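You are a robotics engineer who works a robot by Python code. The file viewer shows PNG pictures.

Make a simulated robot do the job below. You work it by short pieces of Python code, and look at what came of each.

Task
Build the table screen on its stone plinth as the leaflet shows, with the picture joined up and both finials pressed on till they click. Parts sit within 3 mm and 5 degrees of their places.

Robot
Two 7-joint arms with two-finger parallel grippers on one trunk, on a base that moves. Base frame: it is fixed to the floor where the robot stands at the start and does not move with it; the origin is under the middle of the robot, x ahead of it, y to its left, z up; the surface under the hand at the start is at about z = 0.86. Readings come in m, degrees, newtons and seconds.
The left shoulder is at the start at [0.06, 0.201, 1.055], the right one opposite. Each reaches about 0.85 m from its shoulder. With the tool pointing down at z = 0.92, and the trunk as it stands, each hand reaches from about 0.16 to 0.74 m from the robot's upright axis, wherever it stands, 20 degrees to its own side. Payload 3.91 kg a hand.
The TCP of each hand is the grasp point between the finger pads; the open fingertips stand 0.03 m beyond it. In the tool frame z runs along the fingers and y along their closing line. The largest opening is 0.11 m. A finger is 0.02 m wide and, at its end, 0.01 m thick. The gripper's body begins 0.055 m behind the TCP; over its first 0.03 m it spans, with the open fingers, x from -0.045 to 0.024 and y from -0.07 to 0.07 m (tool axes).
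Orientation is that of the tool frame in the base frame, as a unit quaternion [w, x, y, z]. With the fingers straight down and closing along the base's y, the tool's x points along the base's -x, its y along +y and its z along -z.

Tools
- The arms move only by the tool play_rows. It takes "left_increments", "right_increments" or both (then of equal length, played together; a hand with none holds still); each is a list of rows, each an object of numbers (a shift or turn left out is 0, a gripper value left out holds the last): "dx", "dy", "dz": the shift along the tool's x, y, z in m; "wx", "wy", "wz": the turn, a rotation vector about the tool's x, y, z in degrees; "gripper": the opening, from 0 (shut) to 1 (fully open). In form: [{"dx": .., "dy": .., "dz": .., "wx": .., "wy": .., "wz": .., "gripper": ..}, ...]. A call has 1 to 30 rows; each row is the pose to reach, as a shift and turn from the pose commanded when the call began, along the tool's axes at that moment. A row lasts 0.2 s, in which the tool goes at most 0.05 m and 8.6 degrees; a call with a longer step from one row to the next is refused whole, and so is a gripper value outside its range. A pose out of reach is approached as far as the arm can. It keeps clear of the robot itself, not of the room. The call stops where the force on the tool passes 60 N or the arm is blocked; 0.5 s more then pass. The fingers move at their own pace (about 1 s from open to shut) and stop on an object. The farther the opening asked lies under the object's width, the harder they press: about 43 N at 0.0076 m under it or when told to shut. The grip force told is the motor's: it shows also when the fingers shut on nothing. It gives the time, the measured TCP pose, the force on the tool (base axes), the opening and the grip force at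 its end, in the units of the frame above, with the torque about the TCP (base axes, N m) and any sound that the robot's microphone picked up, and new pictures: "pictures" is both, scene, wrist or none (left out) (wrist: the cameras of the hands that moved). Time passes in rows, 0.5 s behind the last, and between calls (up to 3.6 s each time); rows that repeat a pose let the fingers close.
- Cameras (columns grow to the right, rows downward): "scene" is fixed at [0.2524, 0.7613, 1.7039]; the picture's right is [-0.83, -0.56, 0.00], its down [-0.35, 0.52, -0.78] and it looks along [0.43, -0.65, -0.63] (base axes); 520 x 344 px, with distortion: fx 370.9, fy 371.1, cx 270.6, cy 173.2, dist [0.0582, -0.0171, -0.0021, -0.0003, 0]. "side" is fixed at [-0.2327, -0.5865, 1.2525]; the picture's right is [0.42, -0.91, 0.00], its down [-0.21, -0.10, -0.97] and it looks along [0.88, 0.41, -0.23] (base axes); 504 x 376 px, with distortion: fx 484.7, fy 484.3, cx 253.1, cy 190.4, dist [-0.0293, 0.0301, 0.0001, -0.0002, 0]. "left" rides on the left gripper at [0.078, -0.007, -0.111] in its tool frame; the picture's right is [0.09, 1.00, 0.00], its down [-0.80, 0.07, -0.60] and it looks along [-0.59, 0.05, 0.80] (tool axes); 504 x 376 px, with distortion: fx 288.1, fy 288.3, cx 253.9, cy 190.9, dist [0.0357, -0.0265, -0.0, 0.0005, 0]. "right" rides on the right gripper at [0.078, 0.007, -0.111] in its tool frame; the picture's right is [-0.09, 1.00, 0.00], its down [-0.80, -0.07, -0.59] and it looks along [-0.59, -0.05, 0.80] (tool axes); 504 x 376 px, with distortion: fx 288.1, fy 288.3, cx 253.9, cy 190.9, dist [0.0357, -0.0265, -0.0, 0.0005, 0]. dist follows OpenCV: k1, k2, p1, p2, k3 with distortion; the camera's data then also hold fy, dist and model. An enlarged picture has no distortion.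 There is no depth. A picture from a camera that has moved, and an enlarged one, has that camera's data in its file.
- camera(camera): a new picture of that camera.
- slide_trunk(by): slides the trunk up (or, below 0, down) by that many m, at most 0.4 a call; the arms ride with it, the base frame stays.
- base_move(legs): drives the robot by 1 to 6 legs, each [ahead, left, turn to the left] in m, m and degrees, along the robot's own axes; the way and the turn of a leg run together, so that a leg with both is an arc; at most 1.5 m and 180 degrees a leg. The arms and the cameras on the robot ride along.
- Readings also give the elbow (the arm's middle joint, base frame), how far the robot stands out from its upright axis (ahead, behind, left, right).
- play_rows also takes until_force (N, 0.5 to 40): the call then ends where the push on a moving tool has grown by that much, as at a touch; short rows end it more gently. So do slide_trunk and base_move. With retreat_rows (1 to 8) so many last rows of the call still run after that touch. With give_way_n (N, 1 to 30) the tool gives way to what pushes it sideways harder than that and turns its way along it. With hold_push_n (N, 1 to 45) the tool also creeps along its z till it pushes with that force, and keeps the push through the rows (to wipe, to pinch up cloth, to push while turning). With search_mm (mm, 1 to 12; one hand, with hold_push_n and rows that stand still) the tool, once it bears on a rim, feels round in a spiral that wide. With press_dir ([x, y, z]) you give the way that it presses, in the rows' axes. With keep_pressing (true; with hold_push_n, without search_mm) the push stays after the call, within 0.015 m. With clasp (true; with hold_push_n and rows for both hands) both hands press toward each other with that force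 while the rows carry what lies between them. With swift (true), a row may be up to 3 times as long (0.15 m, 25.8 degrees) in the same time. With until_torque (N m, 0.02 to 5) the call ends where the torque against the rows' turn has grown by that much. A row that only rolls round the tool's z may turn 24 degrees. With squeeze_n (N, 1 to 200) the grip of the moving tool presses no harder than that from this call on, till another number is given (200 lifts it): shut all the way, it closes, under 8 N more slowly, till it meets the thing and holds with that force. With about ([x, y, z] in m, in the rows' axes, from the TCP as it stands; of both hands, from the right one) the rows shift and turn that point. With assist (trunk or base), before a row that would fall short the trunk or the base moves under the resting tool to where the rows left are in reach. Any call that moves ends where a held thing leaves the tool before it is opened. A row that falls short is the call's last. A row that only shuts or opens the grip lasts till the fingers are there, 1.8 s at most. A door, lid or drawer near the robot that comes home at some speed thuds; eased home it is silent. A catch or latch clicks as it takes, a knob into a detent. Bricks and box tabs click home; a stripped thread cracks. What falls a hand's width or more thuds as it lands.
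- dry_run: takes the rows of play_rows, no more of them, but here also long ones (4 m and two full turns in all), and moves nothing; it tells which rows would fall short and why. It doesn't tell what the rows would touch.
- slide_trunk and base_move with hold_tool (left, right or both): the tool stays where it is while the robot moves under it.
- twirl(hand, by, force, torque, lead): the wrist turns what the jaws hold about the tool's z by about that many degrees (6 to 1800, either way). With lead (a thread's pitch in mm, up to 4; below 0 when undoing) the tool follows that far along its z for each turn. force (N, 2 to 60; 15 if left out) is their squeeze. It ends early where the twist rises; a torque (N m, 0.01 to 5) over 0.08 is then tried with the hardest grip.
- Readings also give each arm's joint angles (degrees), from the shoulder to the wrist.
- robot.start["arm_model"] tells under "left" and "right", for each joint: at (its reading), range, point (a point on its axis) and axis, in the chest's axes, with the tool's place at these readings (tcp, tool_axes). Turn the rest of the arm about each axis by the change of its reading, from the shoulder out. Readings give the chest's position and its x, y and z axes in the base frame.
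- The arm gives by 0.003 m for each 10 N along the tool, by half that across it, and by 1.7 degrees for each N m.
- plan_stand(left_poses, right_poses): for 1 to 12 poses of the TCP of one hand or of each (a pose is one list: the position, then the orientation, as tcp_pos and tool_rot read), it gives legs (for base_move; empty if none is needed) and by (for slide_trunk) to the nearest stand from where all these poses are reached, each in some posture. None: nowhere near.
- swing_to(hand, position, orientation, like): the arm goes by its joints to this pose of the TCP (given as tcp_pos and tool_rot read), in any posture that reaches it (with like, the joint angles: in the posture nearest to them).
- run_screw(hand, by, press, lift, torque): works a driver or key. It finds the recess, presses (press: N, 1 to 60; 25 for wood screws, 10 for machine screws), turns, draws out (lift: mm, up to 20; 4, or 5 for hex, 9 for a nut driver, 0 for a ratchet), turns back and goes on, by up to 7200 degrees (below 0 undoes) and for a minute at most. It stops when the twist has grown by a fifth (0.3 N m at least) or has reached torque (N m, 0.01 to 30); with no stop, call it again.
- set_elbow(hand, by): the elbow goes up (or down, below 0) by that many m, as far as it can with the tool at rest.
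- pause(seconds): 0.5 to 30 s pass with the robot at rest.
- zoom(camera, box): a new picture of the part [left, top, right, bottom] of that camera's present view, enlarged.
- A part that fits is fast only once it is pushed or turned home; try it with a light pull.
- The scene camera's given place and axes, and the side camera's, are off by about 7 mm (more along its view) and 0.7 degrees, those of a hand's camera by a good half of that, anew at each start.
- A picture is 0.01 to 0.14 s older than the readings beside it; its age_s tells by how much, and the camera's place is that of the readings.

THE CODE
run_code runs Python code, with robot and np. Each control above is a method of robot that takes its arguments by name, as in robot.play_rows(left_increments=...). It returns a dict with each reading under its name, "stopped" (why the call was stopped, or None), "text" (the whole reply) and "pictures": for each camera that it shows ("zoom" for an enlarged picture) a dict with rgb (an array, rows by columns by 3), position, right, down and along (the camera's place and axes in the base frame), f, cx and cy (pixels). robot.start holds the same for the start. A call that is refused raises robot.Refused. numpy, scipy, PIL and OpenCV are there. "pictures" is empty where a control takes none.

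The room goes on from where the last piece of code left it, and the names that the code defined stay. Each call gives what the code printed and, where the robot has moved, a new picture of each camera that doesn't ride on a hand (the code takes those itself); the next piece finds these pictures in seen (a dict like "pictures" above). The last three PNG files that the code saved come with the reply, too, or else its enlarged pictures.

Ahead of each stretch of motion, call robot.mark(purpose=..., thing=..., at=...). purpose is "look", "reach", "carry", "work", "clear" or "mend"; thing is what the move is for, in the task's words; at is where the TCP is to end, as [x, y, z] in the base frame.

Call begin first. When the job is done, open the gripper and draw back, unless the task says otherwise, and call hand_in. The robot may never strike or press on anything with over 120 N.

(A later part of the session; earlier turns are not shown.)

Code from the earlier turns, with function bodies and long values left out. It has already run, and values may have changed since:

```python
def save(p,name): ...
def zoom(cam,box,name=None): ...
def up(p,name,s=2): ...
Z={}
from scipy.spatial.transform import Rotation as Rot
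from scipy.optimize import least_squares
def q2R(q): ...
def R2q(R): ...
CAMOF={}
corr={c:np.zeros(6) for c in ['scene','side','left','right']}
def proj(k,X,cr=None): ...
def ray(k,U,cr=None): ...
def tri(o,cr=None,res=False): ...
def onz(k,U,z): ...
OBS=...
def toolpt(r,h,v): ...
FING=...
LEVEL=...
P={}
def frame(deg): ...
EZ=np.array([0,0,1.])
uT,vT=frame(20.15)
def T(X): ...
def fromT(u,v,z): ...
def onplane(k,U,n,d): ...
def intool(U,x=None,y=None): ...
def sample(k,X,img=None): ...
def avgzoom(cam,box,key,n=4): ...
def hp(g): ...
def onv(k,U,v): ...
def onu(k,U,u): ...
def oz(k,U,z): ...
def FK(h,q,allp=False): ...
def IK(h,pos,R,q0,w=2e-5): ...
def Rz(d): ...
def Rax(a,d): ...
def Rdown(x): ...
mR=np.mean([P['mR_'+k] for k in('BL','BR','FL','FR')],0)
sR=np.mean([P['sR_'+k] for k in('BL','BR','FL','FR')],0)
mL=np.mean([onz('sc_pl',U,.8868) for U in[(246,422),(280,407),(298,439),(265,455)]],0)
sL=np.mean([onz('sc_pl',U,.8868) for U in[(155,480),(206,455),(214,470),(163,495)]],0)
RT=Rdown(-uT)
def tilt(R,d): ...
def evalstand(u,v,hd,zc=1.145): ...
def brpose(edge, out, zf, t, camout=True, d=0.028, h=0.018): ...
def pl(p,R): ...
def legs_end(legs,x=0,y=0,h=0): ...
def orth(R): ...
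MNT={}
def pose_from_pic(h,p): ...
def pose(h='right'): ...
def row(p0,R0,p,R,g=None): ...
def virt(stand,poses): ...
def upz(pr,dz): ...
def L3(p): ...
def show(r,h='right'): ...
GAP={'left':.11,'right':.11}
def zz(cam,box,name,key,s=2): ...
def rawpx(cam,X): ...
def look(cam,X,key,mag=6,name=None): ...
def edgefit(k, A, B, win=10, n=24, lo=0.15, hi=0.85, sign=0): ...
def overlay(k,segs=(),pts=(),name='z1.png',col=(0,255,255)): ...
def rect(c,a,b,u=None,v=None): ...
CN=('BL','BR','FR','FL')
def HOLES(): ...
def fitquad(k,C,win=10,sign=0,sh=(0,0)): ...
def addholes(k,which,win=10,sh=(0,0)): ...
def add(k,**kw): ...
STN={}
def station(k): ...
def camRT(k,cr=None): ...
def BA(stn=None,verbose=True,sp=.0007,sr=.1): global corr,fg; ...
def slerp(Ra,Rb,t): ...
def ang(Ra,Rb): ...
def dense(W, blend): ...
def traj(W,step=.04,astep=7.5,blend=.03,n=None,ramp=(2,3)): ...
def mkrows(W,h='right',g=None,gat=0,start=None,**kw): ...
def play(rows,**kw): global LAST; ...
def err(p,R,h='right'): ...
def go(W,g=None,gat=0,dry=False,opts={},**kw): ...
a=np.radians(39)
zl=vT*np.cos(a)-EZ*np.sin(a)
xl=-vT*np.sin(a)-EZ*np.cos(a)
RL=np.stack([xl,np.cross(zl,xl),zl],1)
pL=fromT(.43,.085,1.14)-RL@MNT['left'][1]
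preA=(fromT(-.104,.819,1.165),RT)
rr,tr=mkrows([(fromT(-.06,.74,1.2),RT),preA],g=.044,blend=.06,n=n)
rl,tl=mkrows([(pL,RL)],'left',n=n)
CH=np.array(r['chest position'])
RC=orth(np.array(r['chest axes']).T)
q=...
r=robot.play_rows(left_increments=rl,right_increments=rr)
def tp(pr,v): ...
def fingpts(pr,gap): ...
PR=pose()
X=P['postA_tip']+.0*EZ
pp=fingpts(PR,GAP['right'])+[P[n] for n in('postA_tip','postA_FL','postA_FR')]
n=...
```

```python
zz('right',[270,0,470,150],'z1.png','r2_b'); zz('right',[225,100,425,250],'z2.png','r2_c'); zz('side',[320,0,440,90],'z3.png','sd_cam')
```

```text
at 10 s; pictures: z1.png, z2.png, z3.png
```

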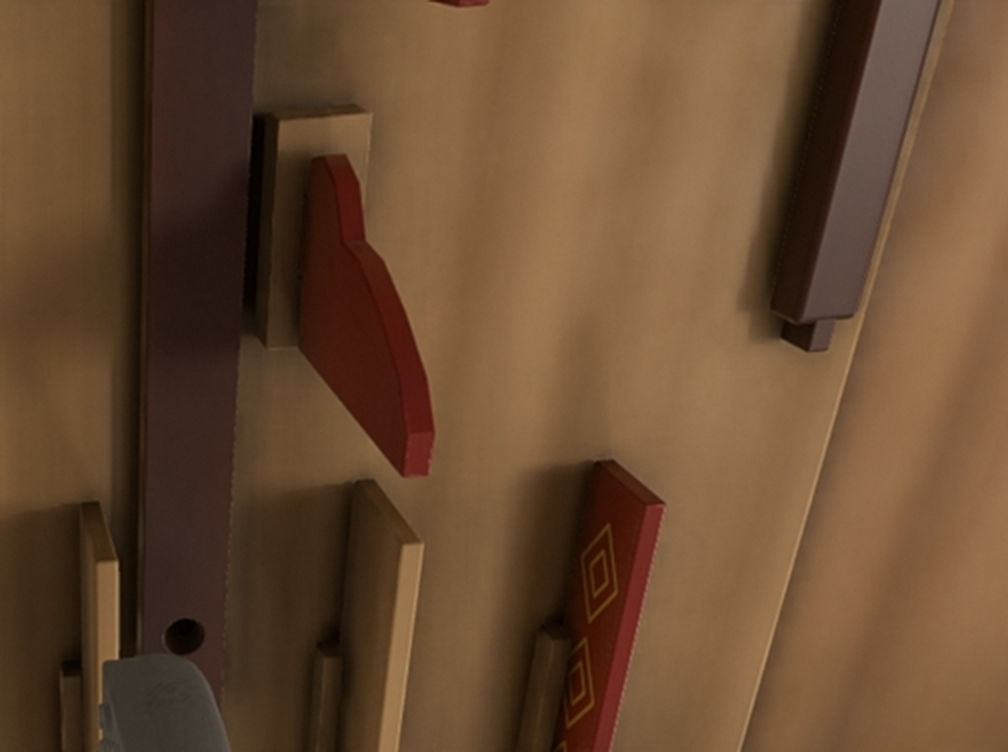

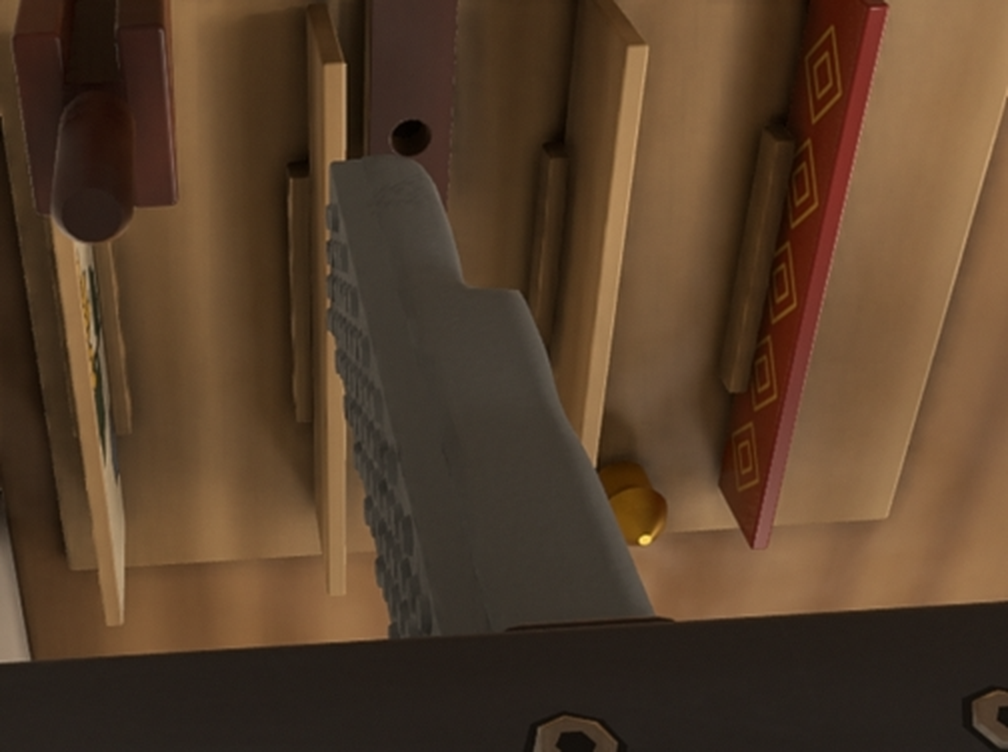

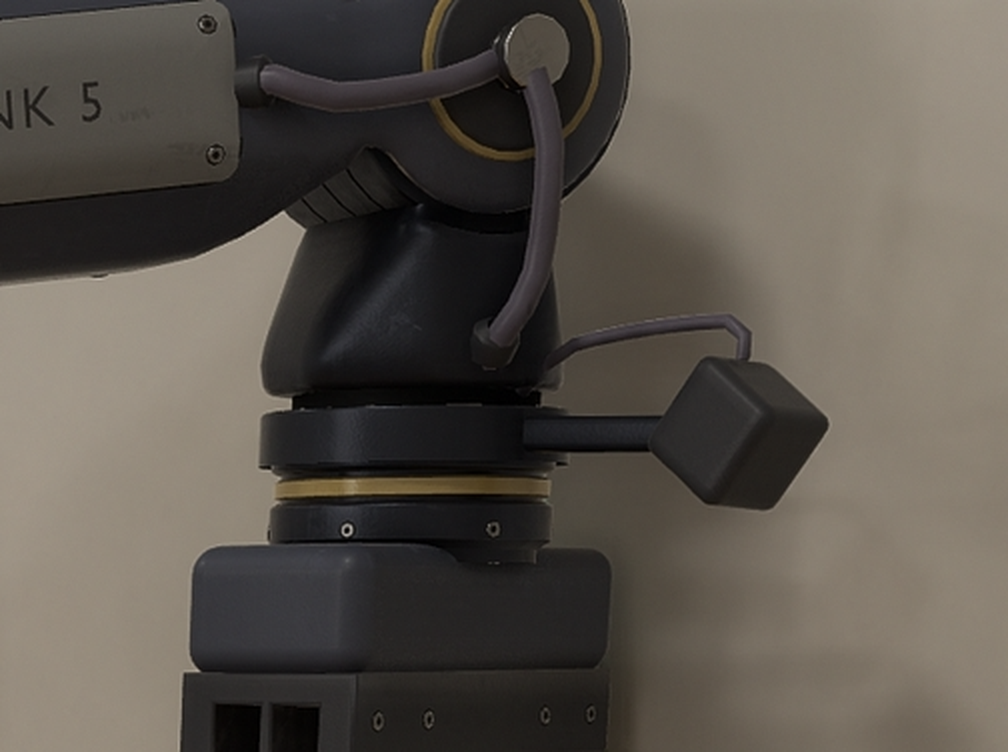

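```python
look('left',(mR+sR)/2,'l2_R',5); look('left',(mL+sL)/2,'l2_L',5); zz('left',[0,15,170,142],None,'l2_tray')
H=HOLES()
overlay('l2_R',pts=proj('l2_R',np.array(H['mR']+H['sR'])),name='z1.png');overlay('l2_L',pts=proj('l2_L',np.array(H['mL']+H['sL'])),name='z2.png');overlay('l2_tray',name='z3.png')
```

```text
at 10 s; pictures: z1.png, z2.png, z3.png
```

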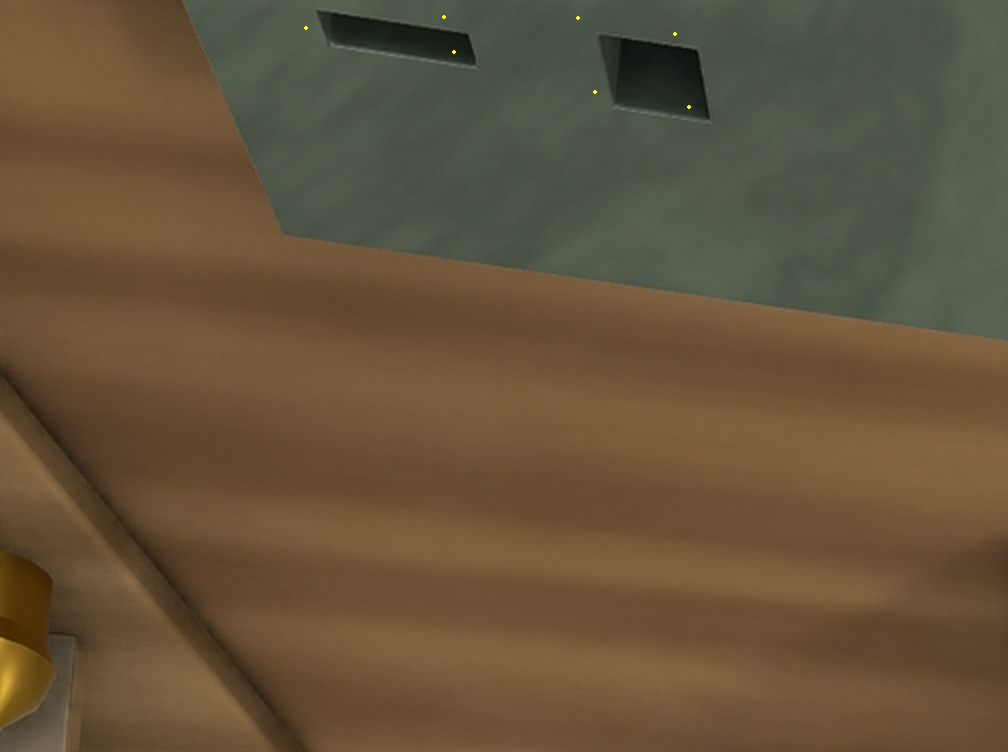

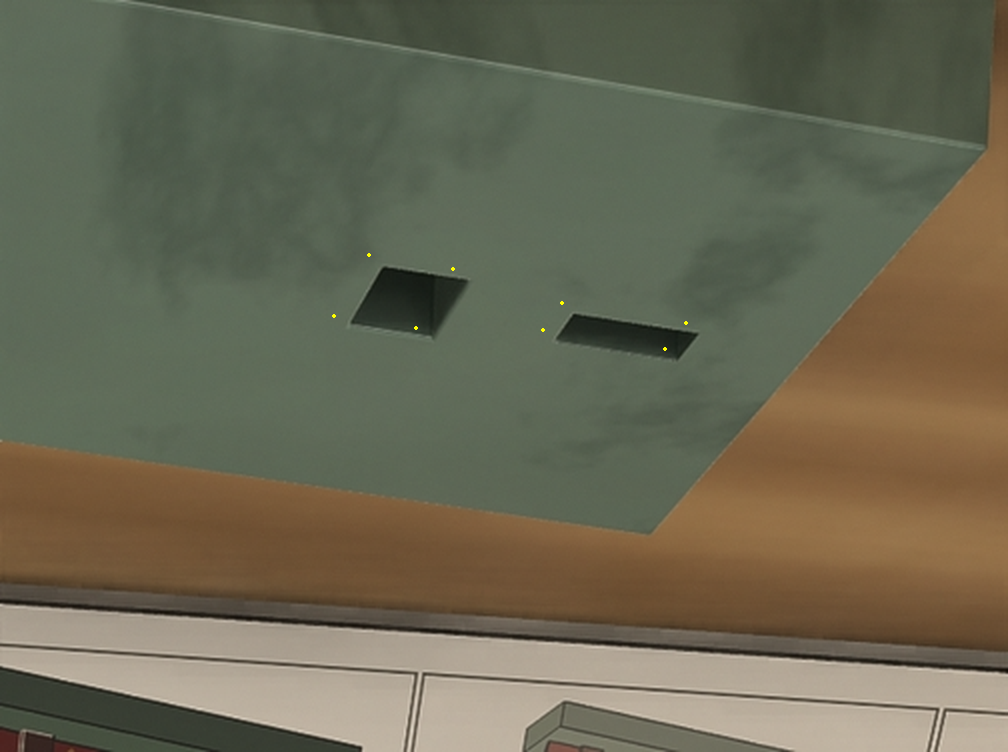

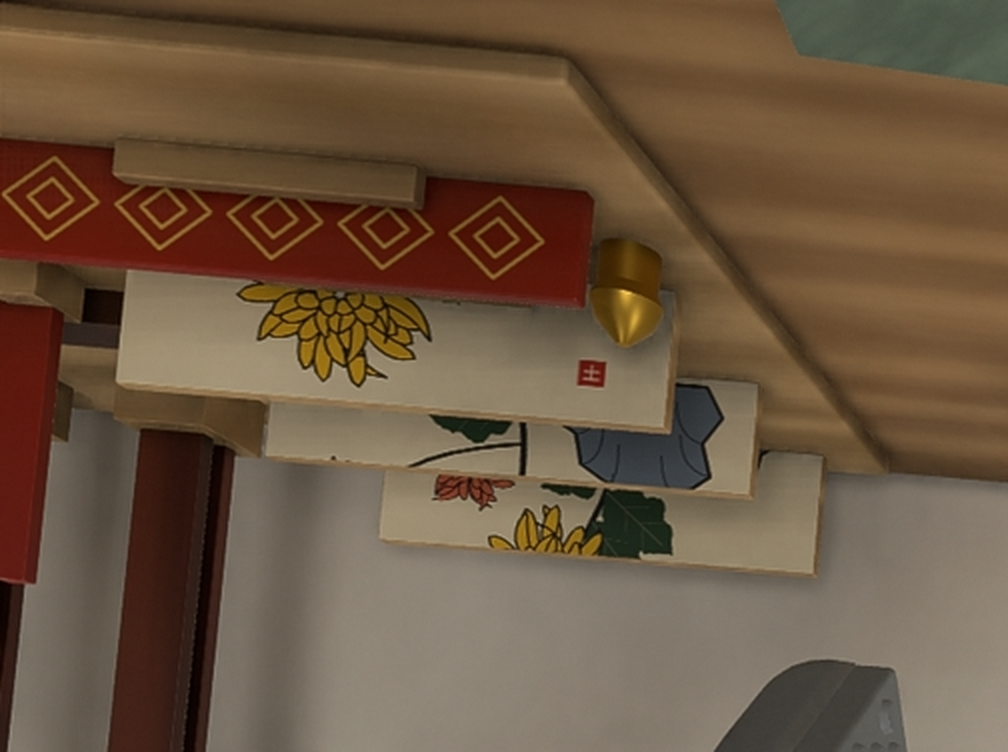

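```python
def cpose(pr,c):
    return (pr[0]+pr[1]@c[:3],pr[1]@Rot.from_rotvec(c[3:]).as_matrix())
def camRT(k,cr=None):
    cr=cr or corr
    p=Z[k]; cam=CAMOF[k]
    if 'R' not in p: p['R']=orth(np.stack([p['right'],p['down'],p['along']],1))
    R=p['R']; t=np.array(p['position'])
    if cam in MNT:
        s=station(k)
        if s in STN:
            a,b=cpose(STN[s],cr.get(s,np.zeros(6))); R=b@MNT[cam][0]; t=a+b@MNT[cam][1]
    c=cr[cam]
    return R@Rot.from_rotvec(c[3:]).as_matrix(), t+R@c[:3]
for k in Z:
    if station(k) and station(k) not in STN: STN[station(k)]=pose_from_pic(CAMOF[k],Z[k])
FO=[(k,h[0]+'0',sx,sy,.11,U) for k,h,sx,sy,U in FING]
g=.0444
FO+=[('sd_a','r2',1,1,g,(473,434)),('sd_a','r2',1,-1,g,(626,409)),('sd_a','r2',-1,-1,g,(524,402)),
('sc_a','r2',1,-1,g,(502,333)),('sc_a','r2',-1,-1,g,(454,349)),('sc_a','r2',-1,1,g,(564,406)),
('r2_a','r2',1,1,g,(846,350)),('r2_a','r2',1,-1,g,(246,396)),('r2_a','r2',-1,-1,g,(289,607))]
add('r2_a',postA_tip=(513,424),postA_FL=(633,408),postA_FR=(614,160),tr_holeL=(958,314))
add('r2_b',hb1_tFR=(373,113),ap_tFR=(666,503),p3_tFR=(424,543),p1_tFR=(119,560))
add('r2_c',ap_tFL=(768,548),fin1_tip=(646,540),p1_tFL=(344,594),p2_tFL=(123,625))
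add('sc_p2',p1_tFR=(1011,204),p2_tFR=(782,21),p2_tFL=(111,315),p1_tFL=(331,521))
add('l2_R',mR_BL=(712,123),mR_BR=(613,107),mR_FR=(598,34),mR_FL=(697,50),sR_BL=(478,69),sR_BR=(329,45),sR_FR=(316,10),sR_FL=(468,34),pl_tBR=(283,235))
add('l2_L',mL_BL=(432,339),mL_BR=(349,325),mL_FR=(384,266),mL_FL=(469,280),sL_BL=(679,360),sL_BR=(555,340),sL_FR=(574,314),sL_FL=(700,334),pl_tBL=(651,535),pl_tFL=(987,149))
add('l2_tray',ap_tFL=(584,303),ap_bFL=(588,191),fin1_tip=(625,346),p3_seal=(591,373),p3_tFL=(668,429),p3_tFR=(117,382),p1_tFL=(751,496),p1_tFR=(263,456),p2_tFL=(814,573),p2_tFR=(380,539))
del OBS['tray_FL']
LEVEL+=[['p1_tFL','p1_tFR']]; LEVEL[0]=[n for n in OBS if n[:2] in('mR','sR','mL','sL') or n[:4]=='pl_t']
def BA(verbose=True,sp=.0013,sr=.15):
    global corr,fg
    names=[n for n in OBS if len(OBS[n])>1]
    keys=sorted({k for n in names for k in OBS[n]}|{f[0] for f in FO})
    cams=['scene','side','left','right']+sorted({station(k) for k in keys if station(k)}|{f[1] for f in FO})
    x0=np.concatenate([corr.get(c,np.zeros(6)) for c in cams]+[fg]+[tri(OBS[n]) for n in names])
    nc=len(cams)*6
    ob=[(i,keys.index(k),U,n) for i,n in enumerate(names) for k,U in OBS[n].items()]
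    pi=np.array([o[0] for o in ob]); ki=np.array([o[1] for o in ob])
    def nrm(k,U): p=Z[k];u=(np.array(U)-.5)/2; return [(u[0]-p['cx'])/p['f'],(u[1]-p['cy'])/p['f']]
    un=np.array([nrm(keys[o[1]],o[2]) for o in ob])
    fk=np.array([keys.index(f[0]) for f in FO]); fu=np.array([nrm(f[0],f[5]) for f in FO])
    fs=np.array([[f[2],f[3],1] for f in FO]); f0=np.array([[.01,f[4]/2,.03] for f in FO])
    lv=[[names.index(n) for n in g if n in names] for g in LEVEL]; fst={f[1] for f in FO}
    def f(x,detail=False):
        cr={c:x[6*i:6*i+6] for i,c in enumerate(cams)}; fg=x[nc:nc+3]; X=x[nc+3:].reshape(-1,3)
        RT_=[camRT(k,cr) for k in keys]; Rs=np.array([a for a,b in RT_]); ts=np.array([b for a,b in RT_])
        Y=np.einsum('ni,nij->nj',X[pi]-ts[ki],Rs[ki]); e=Y[:,:2]-un*Y[:,2:]
        sp_={s:cpose(STN[s],cr[s]) for s in fst}
        Xf=np.array([tp(sp_[g[1]],v) for g,v in zip(FO,fs*(f0+fg))])
        Y=np.einsum('ni,nij->nj',Xf-ts[fk],Rs[fk]); ef=Y[:,:2]-fu*Y[:,2:]
        if detail: return [(o[3],keys[o[1]],d*1000) for o,d in zip(ob,e)]+[(g[1:4],g[0],d*1000) for g,d in zip(FO,ef)]
        r=[e.ravel()/.0003,ef.ravel()/.0003,fg/.0007]
        for g in lv: r.append((X[g,2]-X[g,2].mean())/.0002)
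        for c in cams:
            if c in cams[:4]:
                s=1 if c in('scene','side') else .55
                r+=[cr[c][:3]/(np.array([.005,.005,.008])*s),cr[c][3:]/np.radians(.5*s)]
            else: r+=[cr[c][:3]/sp,cr[c][3:]/np.radians(sr)]
        return np.concatenate(r)
    s=least_squares(f,x0,loss='soft_l1',f_scale=2,x_scale=0.001,max_nfev=25)
    x=s.x; corr.update({c:x[6*i:6*i+6] for i,c in enumerate(cams)}); fg=x[nc:nc+3]; P.update(dict(zip(names,x[nc+3:].reshape(-1,3))))
    if verbose:
        for c in cams: print(c,(corr[c][:3]*1000).round(2),np.degrees(corr[c][3:]).round(3), '' if c not in STN else (T(STN[c][1]@corr[c][:3])*1000).round(2))
        print('fg',fg*1000,'cost',s.cost)
        for n,k,d in f(s.x,True):
            if np.abs(d).max()>0.8: print('  res',n,k,d)
BA()
for n in P: print(n,T(P[n]))
print(T(cpose(STN['r2'],corr['r2'])[0]))
```

```text
scene [ 3.5   0.69 -4.43] [0.297 0.238 0.477] 
side [-2.86 -0.93  1.49] [-0.324  0.096  0.106] 
left [ 0.47  0.26 -0.64] [-0.17  -0.436  0.091] 
right [ 2.04  0.4  -0.48] [-0.239  0.35  -0.176] 
l0 [-0.5  -0.3  -0.45] [-0.053 -0.028  0.03 ] [-0.11  0.58  0.45]
l1 [ 0.38 -0.27  0.06] [0.023 0.037 0.039] [-0.46  0.09 -0.06]
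l2 [-0.32  0.02 -0.3 ] [ 0.052 -0.054  0.092] [ 0.02 -0.03  0.44]
r0 [-0.2   0.08 -0.34] [ 0.079 -0.082 -0.138] [0.14 0.16 0.34]
r1 [ 0.47 -0.27  0.67] [-0.017  0.077  0.003] [-0.54  0.06 -0.67]
r2 [-0.93  0.53  0.6 ] [-0.182 -0.025 -0.003] [ 0.93 -0.53 -0.61]
fg [-0.3256  0.9416  0.1127] cost 132.92475005772764
  res fin1_tip l0_tray [-1.0822 -0.128 ]
  res ap_tFL l2_tray [-1.3836 -0.5029]
  res ap_bFR r0_tray [-0.347  -1.0585]
  res p3_tFL sc_pan [-0.1857  0.954 ]
  res hb1_tFR sd_br [-0.1329  0.9162]
  res ('r0', 1, 1) sd_fing [2.1086 0.4028]
pl_tBR [0.2565 0.5102 0.8886]
pl_tFR [0.2658 0.4118 0.8885]
pl_tBL [0.5739 0.5403 0.8885]
pl_bFR [0.2656 0.4115 0.8616]
pl_bBR [0.2563 0.5106 0.8615]
mR_BL [0.3262 0.4745 0.8885]
mR_BR [0.3135 0.4732 0.8887]
mR_FR [0.3149 0.4587 0.8885]
mR_FL [0.3275 0.46   0.8885]
sR_BL [0.2969 0.4679 0.8886]
sR_BR [0.278  0.4659 0.8887]
sR_FR [0.2787 0.4592 0.8887]
sR_FL [0.2975 0.4612 0.8885]
mL_BL [0.5251 0.4933 0.8885]
mL_BR [0.5125 0.492  0.8886]
tray_FL [0.1702 0.5653 0.8678]
tray_FR [-0.2881  0.5661  0.8694]
postA_tip [-0.1044  0.8213  1.1229]
postB_tip [-0.1842  0.8211  1.123 ]
postA_FL [-0.0921  0.8115  1.0968]
postA_FR [-0.1171  0.8113  1.0969]
postB_FL [-0.1716  0.8115  1.0968]
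postB_FR [-0.1969  0.8113  1.0969]
fin1_tip [0.145  0.6659 0.9015]
ap_tFL [0.1491 0.6264 0.9051]
ap_tFR [-0.0375  0.626   0.9053]
ap_bFR [-0.0372  0.6262  0.8702]
ap_bFL [0.1486 0.6262 0.8699]
p3_tFL [0.1489 0.6923 0.9193]
p3_tFR [-0.0374  0.6916  0.9193]
p3_seal [0.1221 0.6914 0.9022]
p1_tFL [0.1486 0.769  0.915 ]
p2_tFL [0.1482 0.8437 0.9228]
p2_tFR [-0.0377  0.8437  0.9229]
hb1_tFL [-0.0777  0.7053  0.8857]
hb1_tFR [-0.1302  0.7053  0.8858]
hb2_tFL [-0.1581  0.705   0.8856]
hb2_tFR [-0.2101  0.7052  0.8858]
tr_holeL [-0.0001  0.7457  0.8827]
mL_FR [0.5138 0.4775 0.8885]
mL_FL [0.5264 0.4788 0.8885]
sL_BL [0.5614 0.4927 0.8886]
sL_BR [0.5426 0.491  0.8885]
sL_FR [0.5431 0.4842 0.8885]
sL_FL [0.562  0.486  0.8886]
pl_tFL [0.5833 0.4418 0.8885]
p1_tFR [-0.0379  0.7682  0.9151]
[-0.1061  0.8173  1.1669]
at 10 s; pictures: none, as the robot has not moved
```

```python
ZP=.88855
def cen(w): X=np.mean([P[w+'_'+k] for k in CN],0); X[2]=ZP; return X
mR,mL,sR,sL=[cen(w) for w in('mR','mL','sR','sL')]; cP=(mR+mL)/2
aP=np.degrees(np.arctan2(*((sL-sR)[:2]))); uP,vP=frame(aP); RP=Rdown(-uP); print(aP,np.linalg.norm(mL-mR),T(mL),T(mR))
def PF(X): d=np.array(X)-cP; return np.array([d@uP,d@vP,d[2]])
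def fromP(u,v,z): return cP+u*uP+v*vP+z*EZ
RT=Rdown(-frame(20.25)[0])
cur=cpose(STN['r2'],corr['r2'])
gA=(fromT(-.1045,.8213,1.078),RT)
rows,tr=mkrows([(gA[0]+.05*EZ,RT),gA],start=cur,step=.025)
rows+=[dict(rows[-1]),dict(rows[-1],gripper=0)]
r=play(rows); err(*gA)
look('side',gA[0],'sd_b',4,'z1.png'); zz('right',[170,0,330,230],'z2.png','r3_a')
```

```text
25.525258481446393 0.19981950764311124 [0.5195 0.4854 0.8885] [0.3205 0.4666 0.8885]
t 12.2 stopped None | T [-0.1048  0.821   1.077 ] F [-0.1 -0.1  1.1] M [-0.01  0.01  0.02] gap 0.0194 grip 43.1 q [60.7, 40.3, -55.7, 48.4, 36.6, 83.8, -124.2]
    left_mean force [-0.21, 0.03, -0.18]
    right_mean force [-0.22, 0.03, 0.15]
    right joints allow a turn about the tool's z of [300.0, -50.0]
pose [-0.1051  0.8221  1.0786] err mm [-0.65  0.79  0.58] deg [ 0.21 -0.14  0.11]
at 12 s; pictures: scene, side, z1.png, z2.png
```

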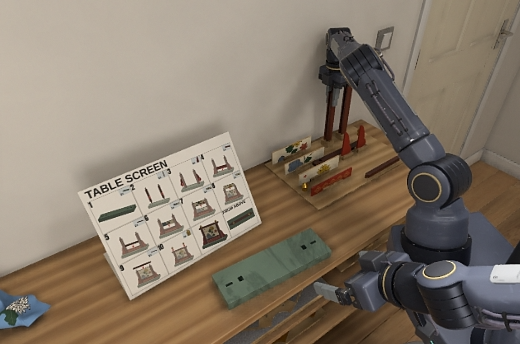

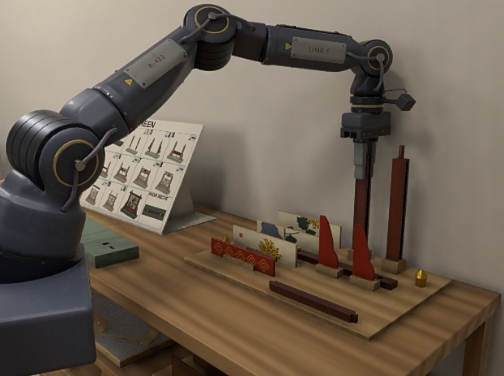

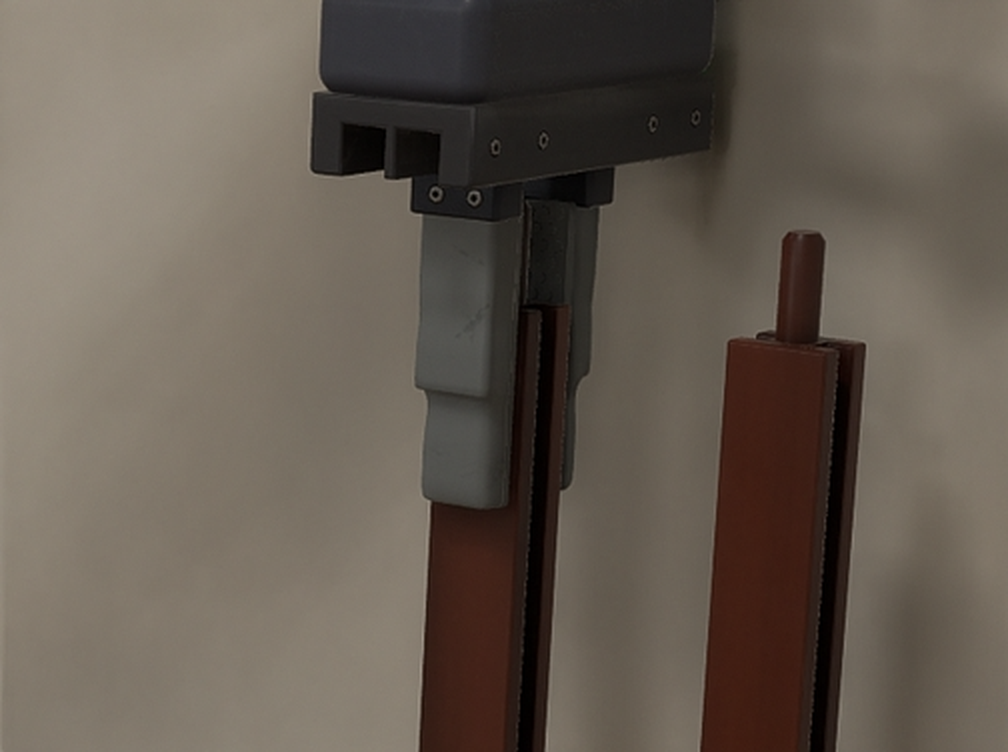

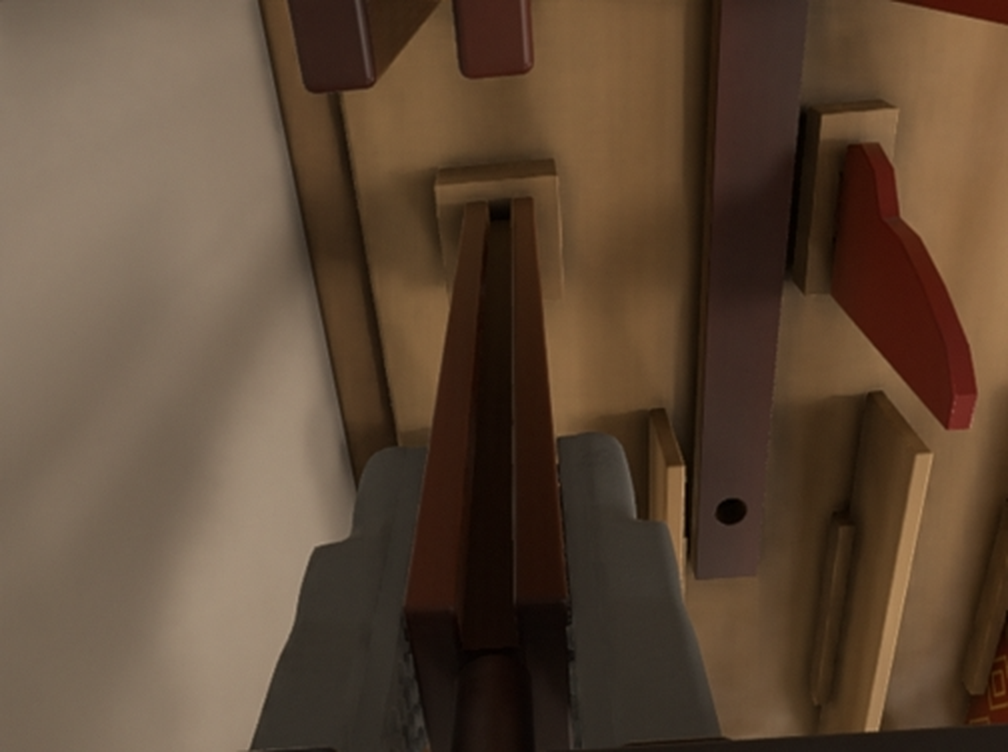

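```python
robot.mark(purpose='carry',thing='post',at=L3(mL+.1855*EZ))
pre=(mL+.2155*EZ,RP)
W=[(gA[0]+.08*EZ,RT),(fromT(.2,.65,1.16),slerp(RT,RP,.5)),(mL+.265*EZ,RP),pre]
go(W,start=gA,blend=[.035,.1,.03],ramp=(3,4))
PR=pose(); STN['r4']=PR
look('left',mL+.018*EZ,'l2_a',6,'z1.png'); look('scene',mL+.018*EZ,'sc_b',6,'z2.png'); look('right',mL+.018*EZ,'r4_a',3,'z3.png')
```

```text
t 18.0 stopped None | T [0.5189 0.4862 1.1004] F [-0.  -0.1 -0.7] M [0.01 0.01 0.02] gap 0.0194 grip 43.2 q [-37.4, 47.3, -57.8, 76.2, 19.6, 71.6, -33.6]
    right joints allow a turn about the tool's z of [230.0, -160.0]
pose [0.5208 0.4869 1.1014] err mm [ 1.33  1.49 -2.64] deg [-0.01 -0.22  0.19]
at 18 s; pictures: scene, side, z1.png, z2.png, z3.png
```

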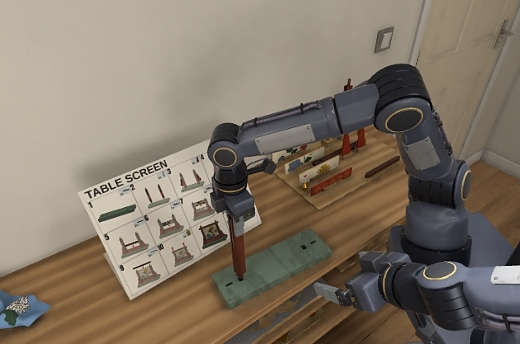

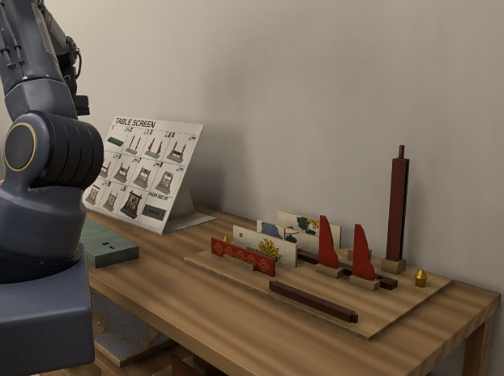

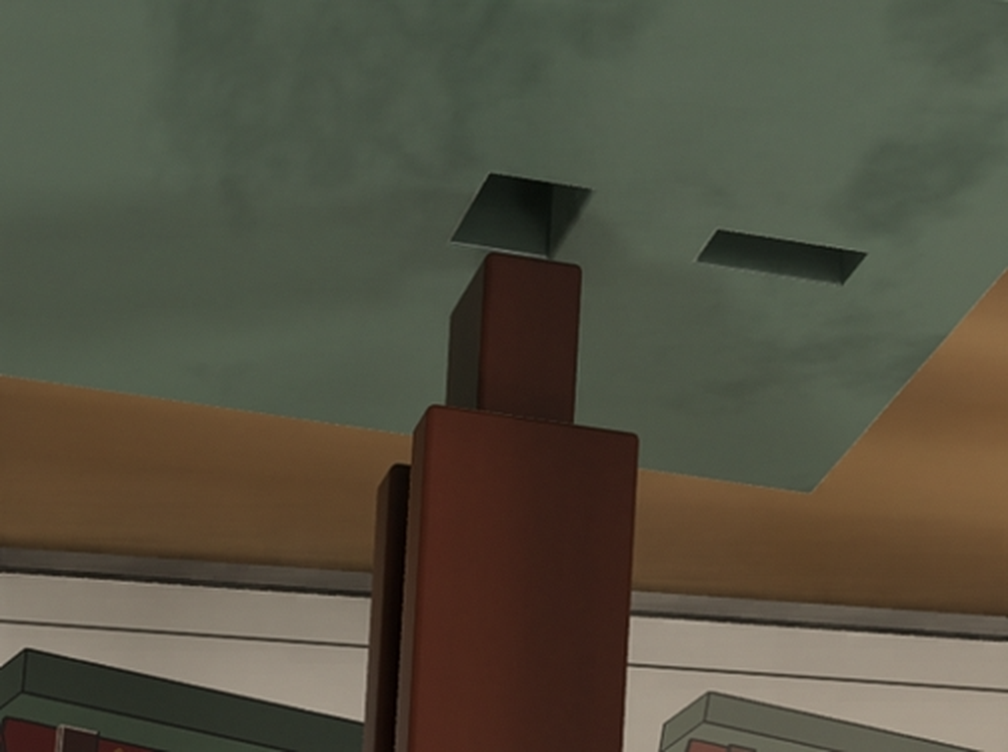

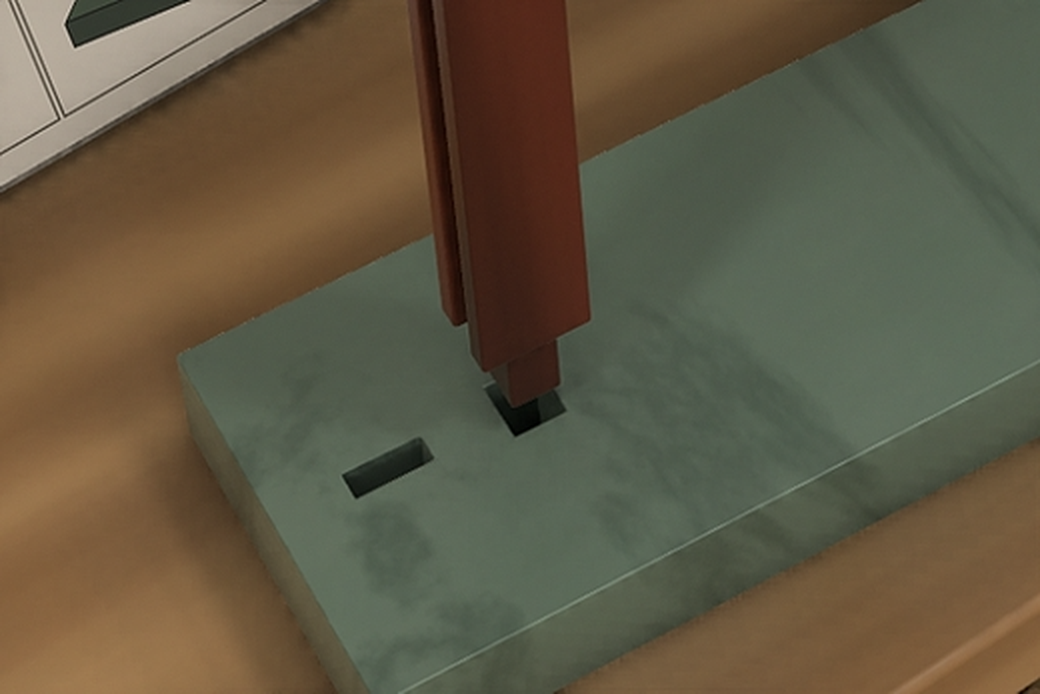

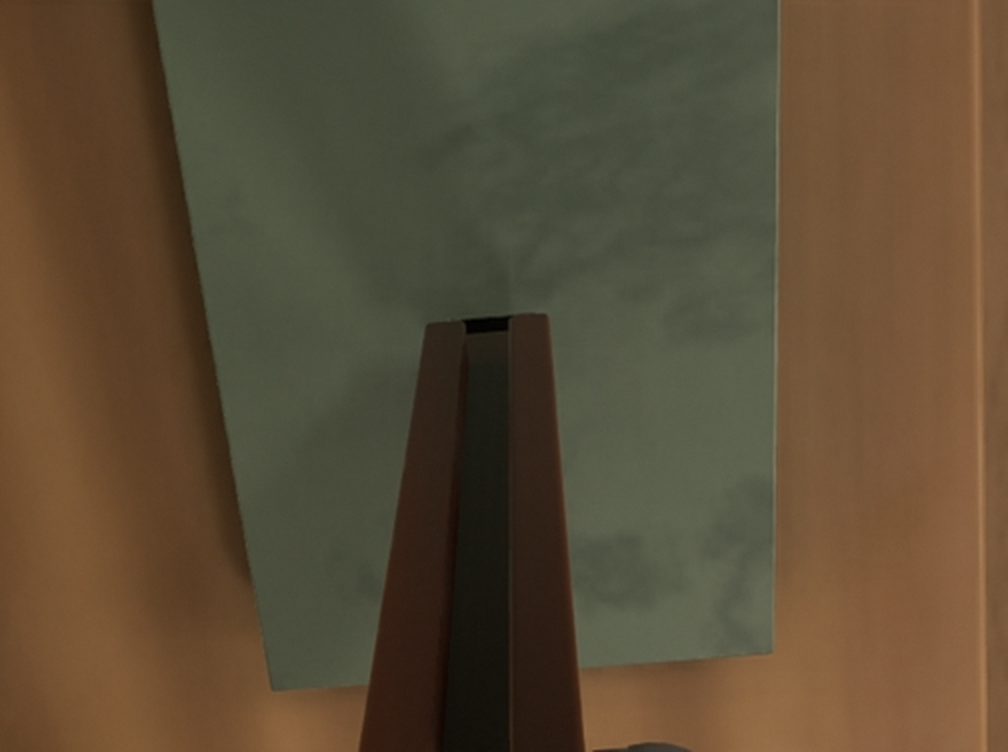

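```python
def ref(k,**kw):
    d=np.array([np.array(U)-proj(k,P[n]) for n,U in kw.items()]); m=d.mean(0)
    Z[k]['cx']+=m[0]/2; Z[k]['cy']+=m[1]/2; print(k,'shift',m.round(1),'spread',d.std(0).round(1))
def tr2(**o):
    X,res=tri(o,res=True); print('  ',(PF(X)*1000).round(2),[float(a) for a in res]); return X
ref('l2_a',mL_FL=(594,190),mL_FR=(489,173),mL_BR=(450,242),mL_BL=(548,259),sL_FR=(718,229),sL_FL=(868,253))
ref('sc_b',mL_FL=(517,437),mL_FR=(567,408),mL_BL=(484,391),sL_FL=(356,499),sL_BL=(342,476),sL_BR=(420,436),sL_FR=(435,457))
tr2(l2_a=(594,190),sc_b=(517,437));tr2(l2_a=(489,173),sc_b=(567,408))
tr2(l2_a=(582,265),sc_b=(513,409));tr2(l2_a=(485,251),sc_b=(561,383))
tr2(l2_a=(639,435),sc_b=(485,374));tr2(l2_a=(428,404),sc_b=(591,319))
ref('r4_a',pl_tBL=(271,691),pl_tFL=(772,655))
for U in [(426,323),(549,313)]: print(PF(onz('r4_a',U,ZP+.029))*1000)
print(PF(onz('l2_a',(449,317),ZP+.01))*1000,PF(onz('l2_a',(485,251),ZP+.01))*1000)
print(T(pose('left')[0]),T(STN['l2'][0]))
look('left',mL+.19*EZ,'l2_b',5,'z1.png'); look('scene',mL+.17*EZ,'sc_c',6,'z2.png')
```

```text
l2_a shift [-7.2  3.9] spread [0.9 0.8]
sc_b shift [1.2 0.1] spread [0.9 1.8]
   [106.13  -7.86   0.54] [0.01, 0.01]
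   [93.49 -6.74 -0.08] [0.19, 0.19]
   [105.79  -6.4    8.69] [0.11, 0.11]
   [93.98 -5.94  8.59] [0.02, 0.02]
   [112.72  -9.64  29.9 ] [0.12, 0.12]
   [87.22 -8.94 29.63] [0.03, 0.03]
r4_a shift [-9.4  6.7] spread [0.  0.9]
[87.4704  9.9462 29.    ]
[87.5553 -9.6836 29.    ]
[93.6829  5.6962 10.    ] [93.2626 -8.1227 10.    ]
[0.4363 0.2192 1.1308] [0.4347 0.2209 1.1311]
at 18 s; pictures: z1.png, z2.png
```

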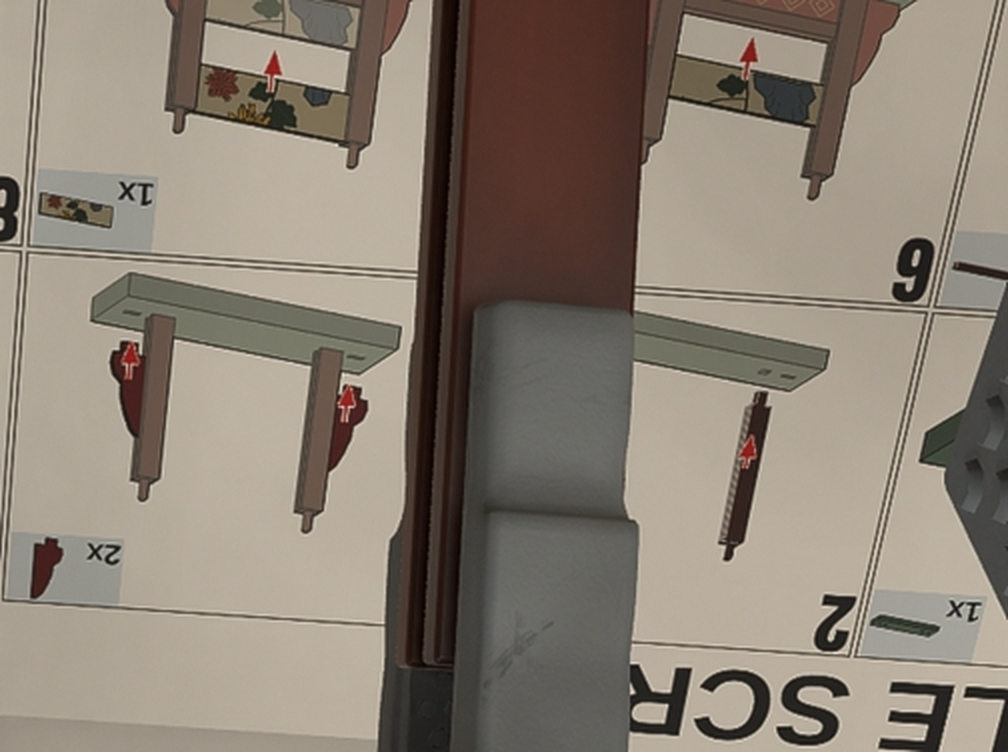

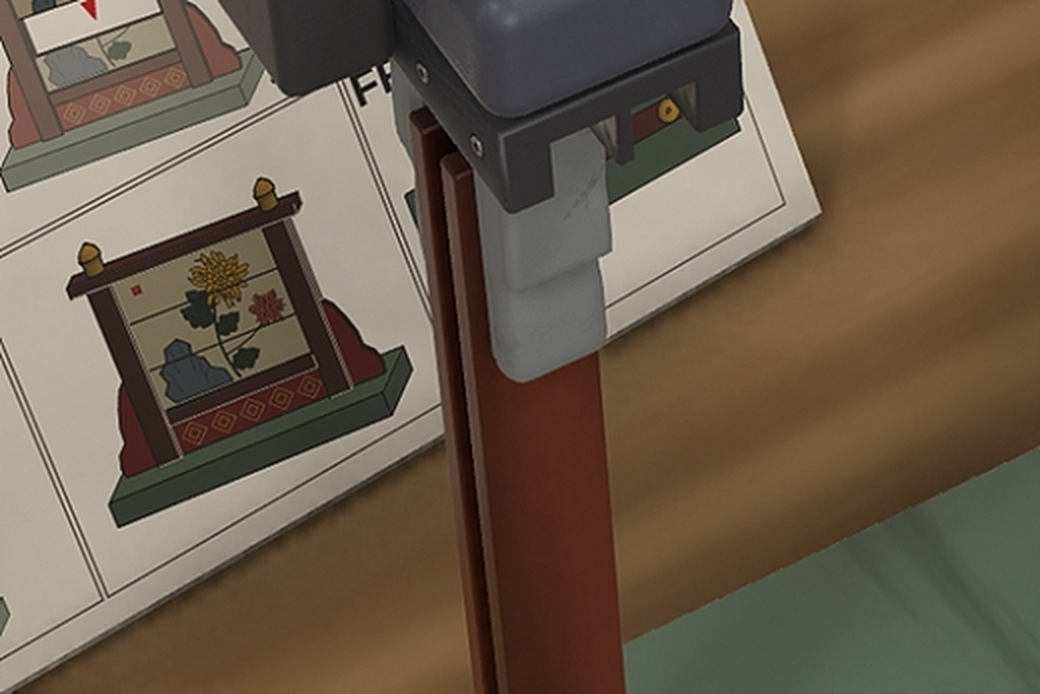

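```python
def rel(steps,rot=None,g=None,**kw):
    # steps: offsets in plinth axes, mm, from the present command
    p0,R0=pose(); rows=[]
    for s in steps:
        R=R0 if rot is None else Rot.from_rotvec(np.radians(rot[0]*uP+rot[1]*vP+rot[2]*EZ)).as_matrix()@R0
        rows.append(row(p0,R0,p0+(s[0]*uP+s[1]*vP+s[2]*EZ)/1000,R,(s[3]/.11 if len(s)>3 else None)))
    r=play(rows,**kw); p1,R1=pose(); print('moved',((PF(p1)-PF(p0))*1000).round(1),'at',(PF(p1)*1000).round(1)); return r
r=rel([(0,-.45,-3),(0,-.45,-6),(0,-.45,-8),(0,-.45,-10),(0,-.45,-13),(0,-.45,-17),(0,-.45,-21),(0,-.45,-25),(0,-.45,-28),(0,-.45,-30),(0,-.45,-31.5)],until_force=5)
look('left',mL+.018*EZ,'l2_a',6,'z1.png')
```

```text
t 20.5 stopped None | T [0.5211 0.487  1.0716] F [-1.6 -0.5 -0.6] M [ 0.09 -0.22  0.  ] gap 0.0194 grip 42.4 q [-36.2, 49.6, -57.3, 78.5, 21.8, 67.7, -35.2]
    right joints allow a turn about the tool's z of [230.0, -160.0]
moved [ -0.5   0.2 -28.8] at [100.8   1.6 184. ]
at 21 s; pictures: scene, side, z1.png
```

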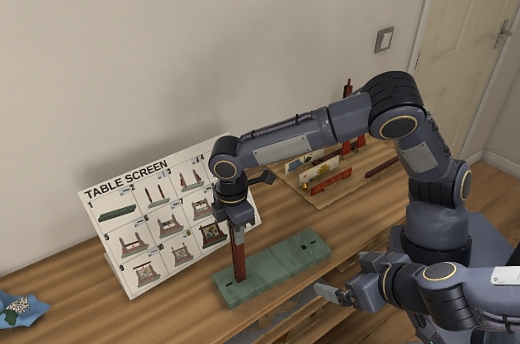

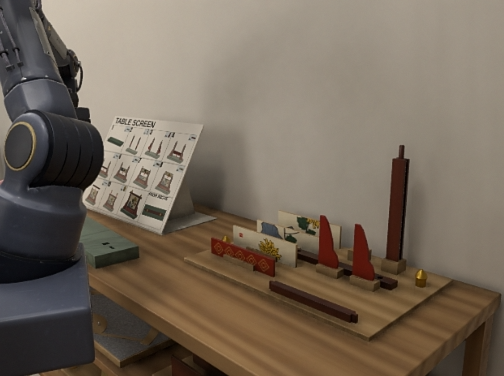

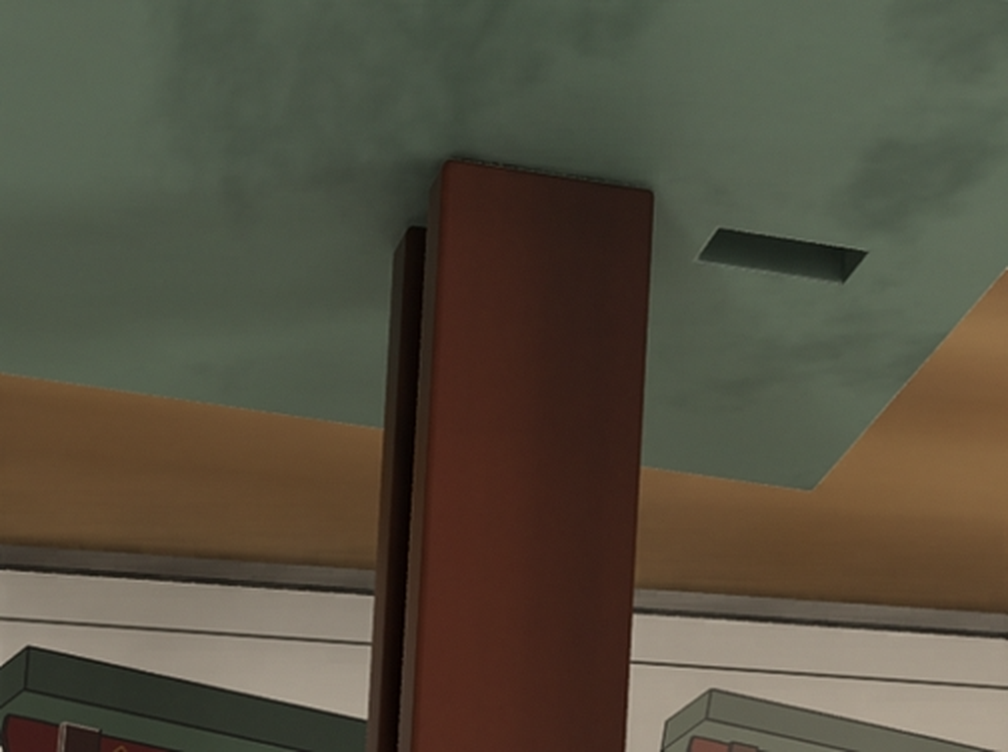

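```python
robot.mark(purpose='work',thing='post',at=L3(mL+.183*EZ))
r=rel([(-.3,0,-1.5),(-.3,0,-3),(-.3,0,-4)],until_force=7)
look('left',mL+.018*EZ,'l2_a',6,'z1.png')
```

```text
t 21.7 stopped stopped in row 3 (right hand): the force on the tool changed by as much as was asked; the commanded pose now lies on the row's line, as far along as the tool got | T [0.5184 0.4871 1.0715] F [-0.9  0.8 -0.5] M [ 0.06 -0.1  -0.01] gap 0.0194 grip 43.5 q [-36.3, 49.2, -57.2, 79.1, 21.7, 67.1, -35.4]
    right joints allow a turn about the tool's z of [230.0, -160.0]
    stopped in row 3 (right hand) the force on the tool changed by as much as was asked; the commanded pose now lies on the row's line, as far along as the tool got
moved [-0.7 -0.4 -0.2] at [100.1   1.2 183.9]
at 22 s; pictures: scene, side, z1.png
```

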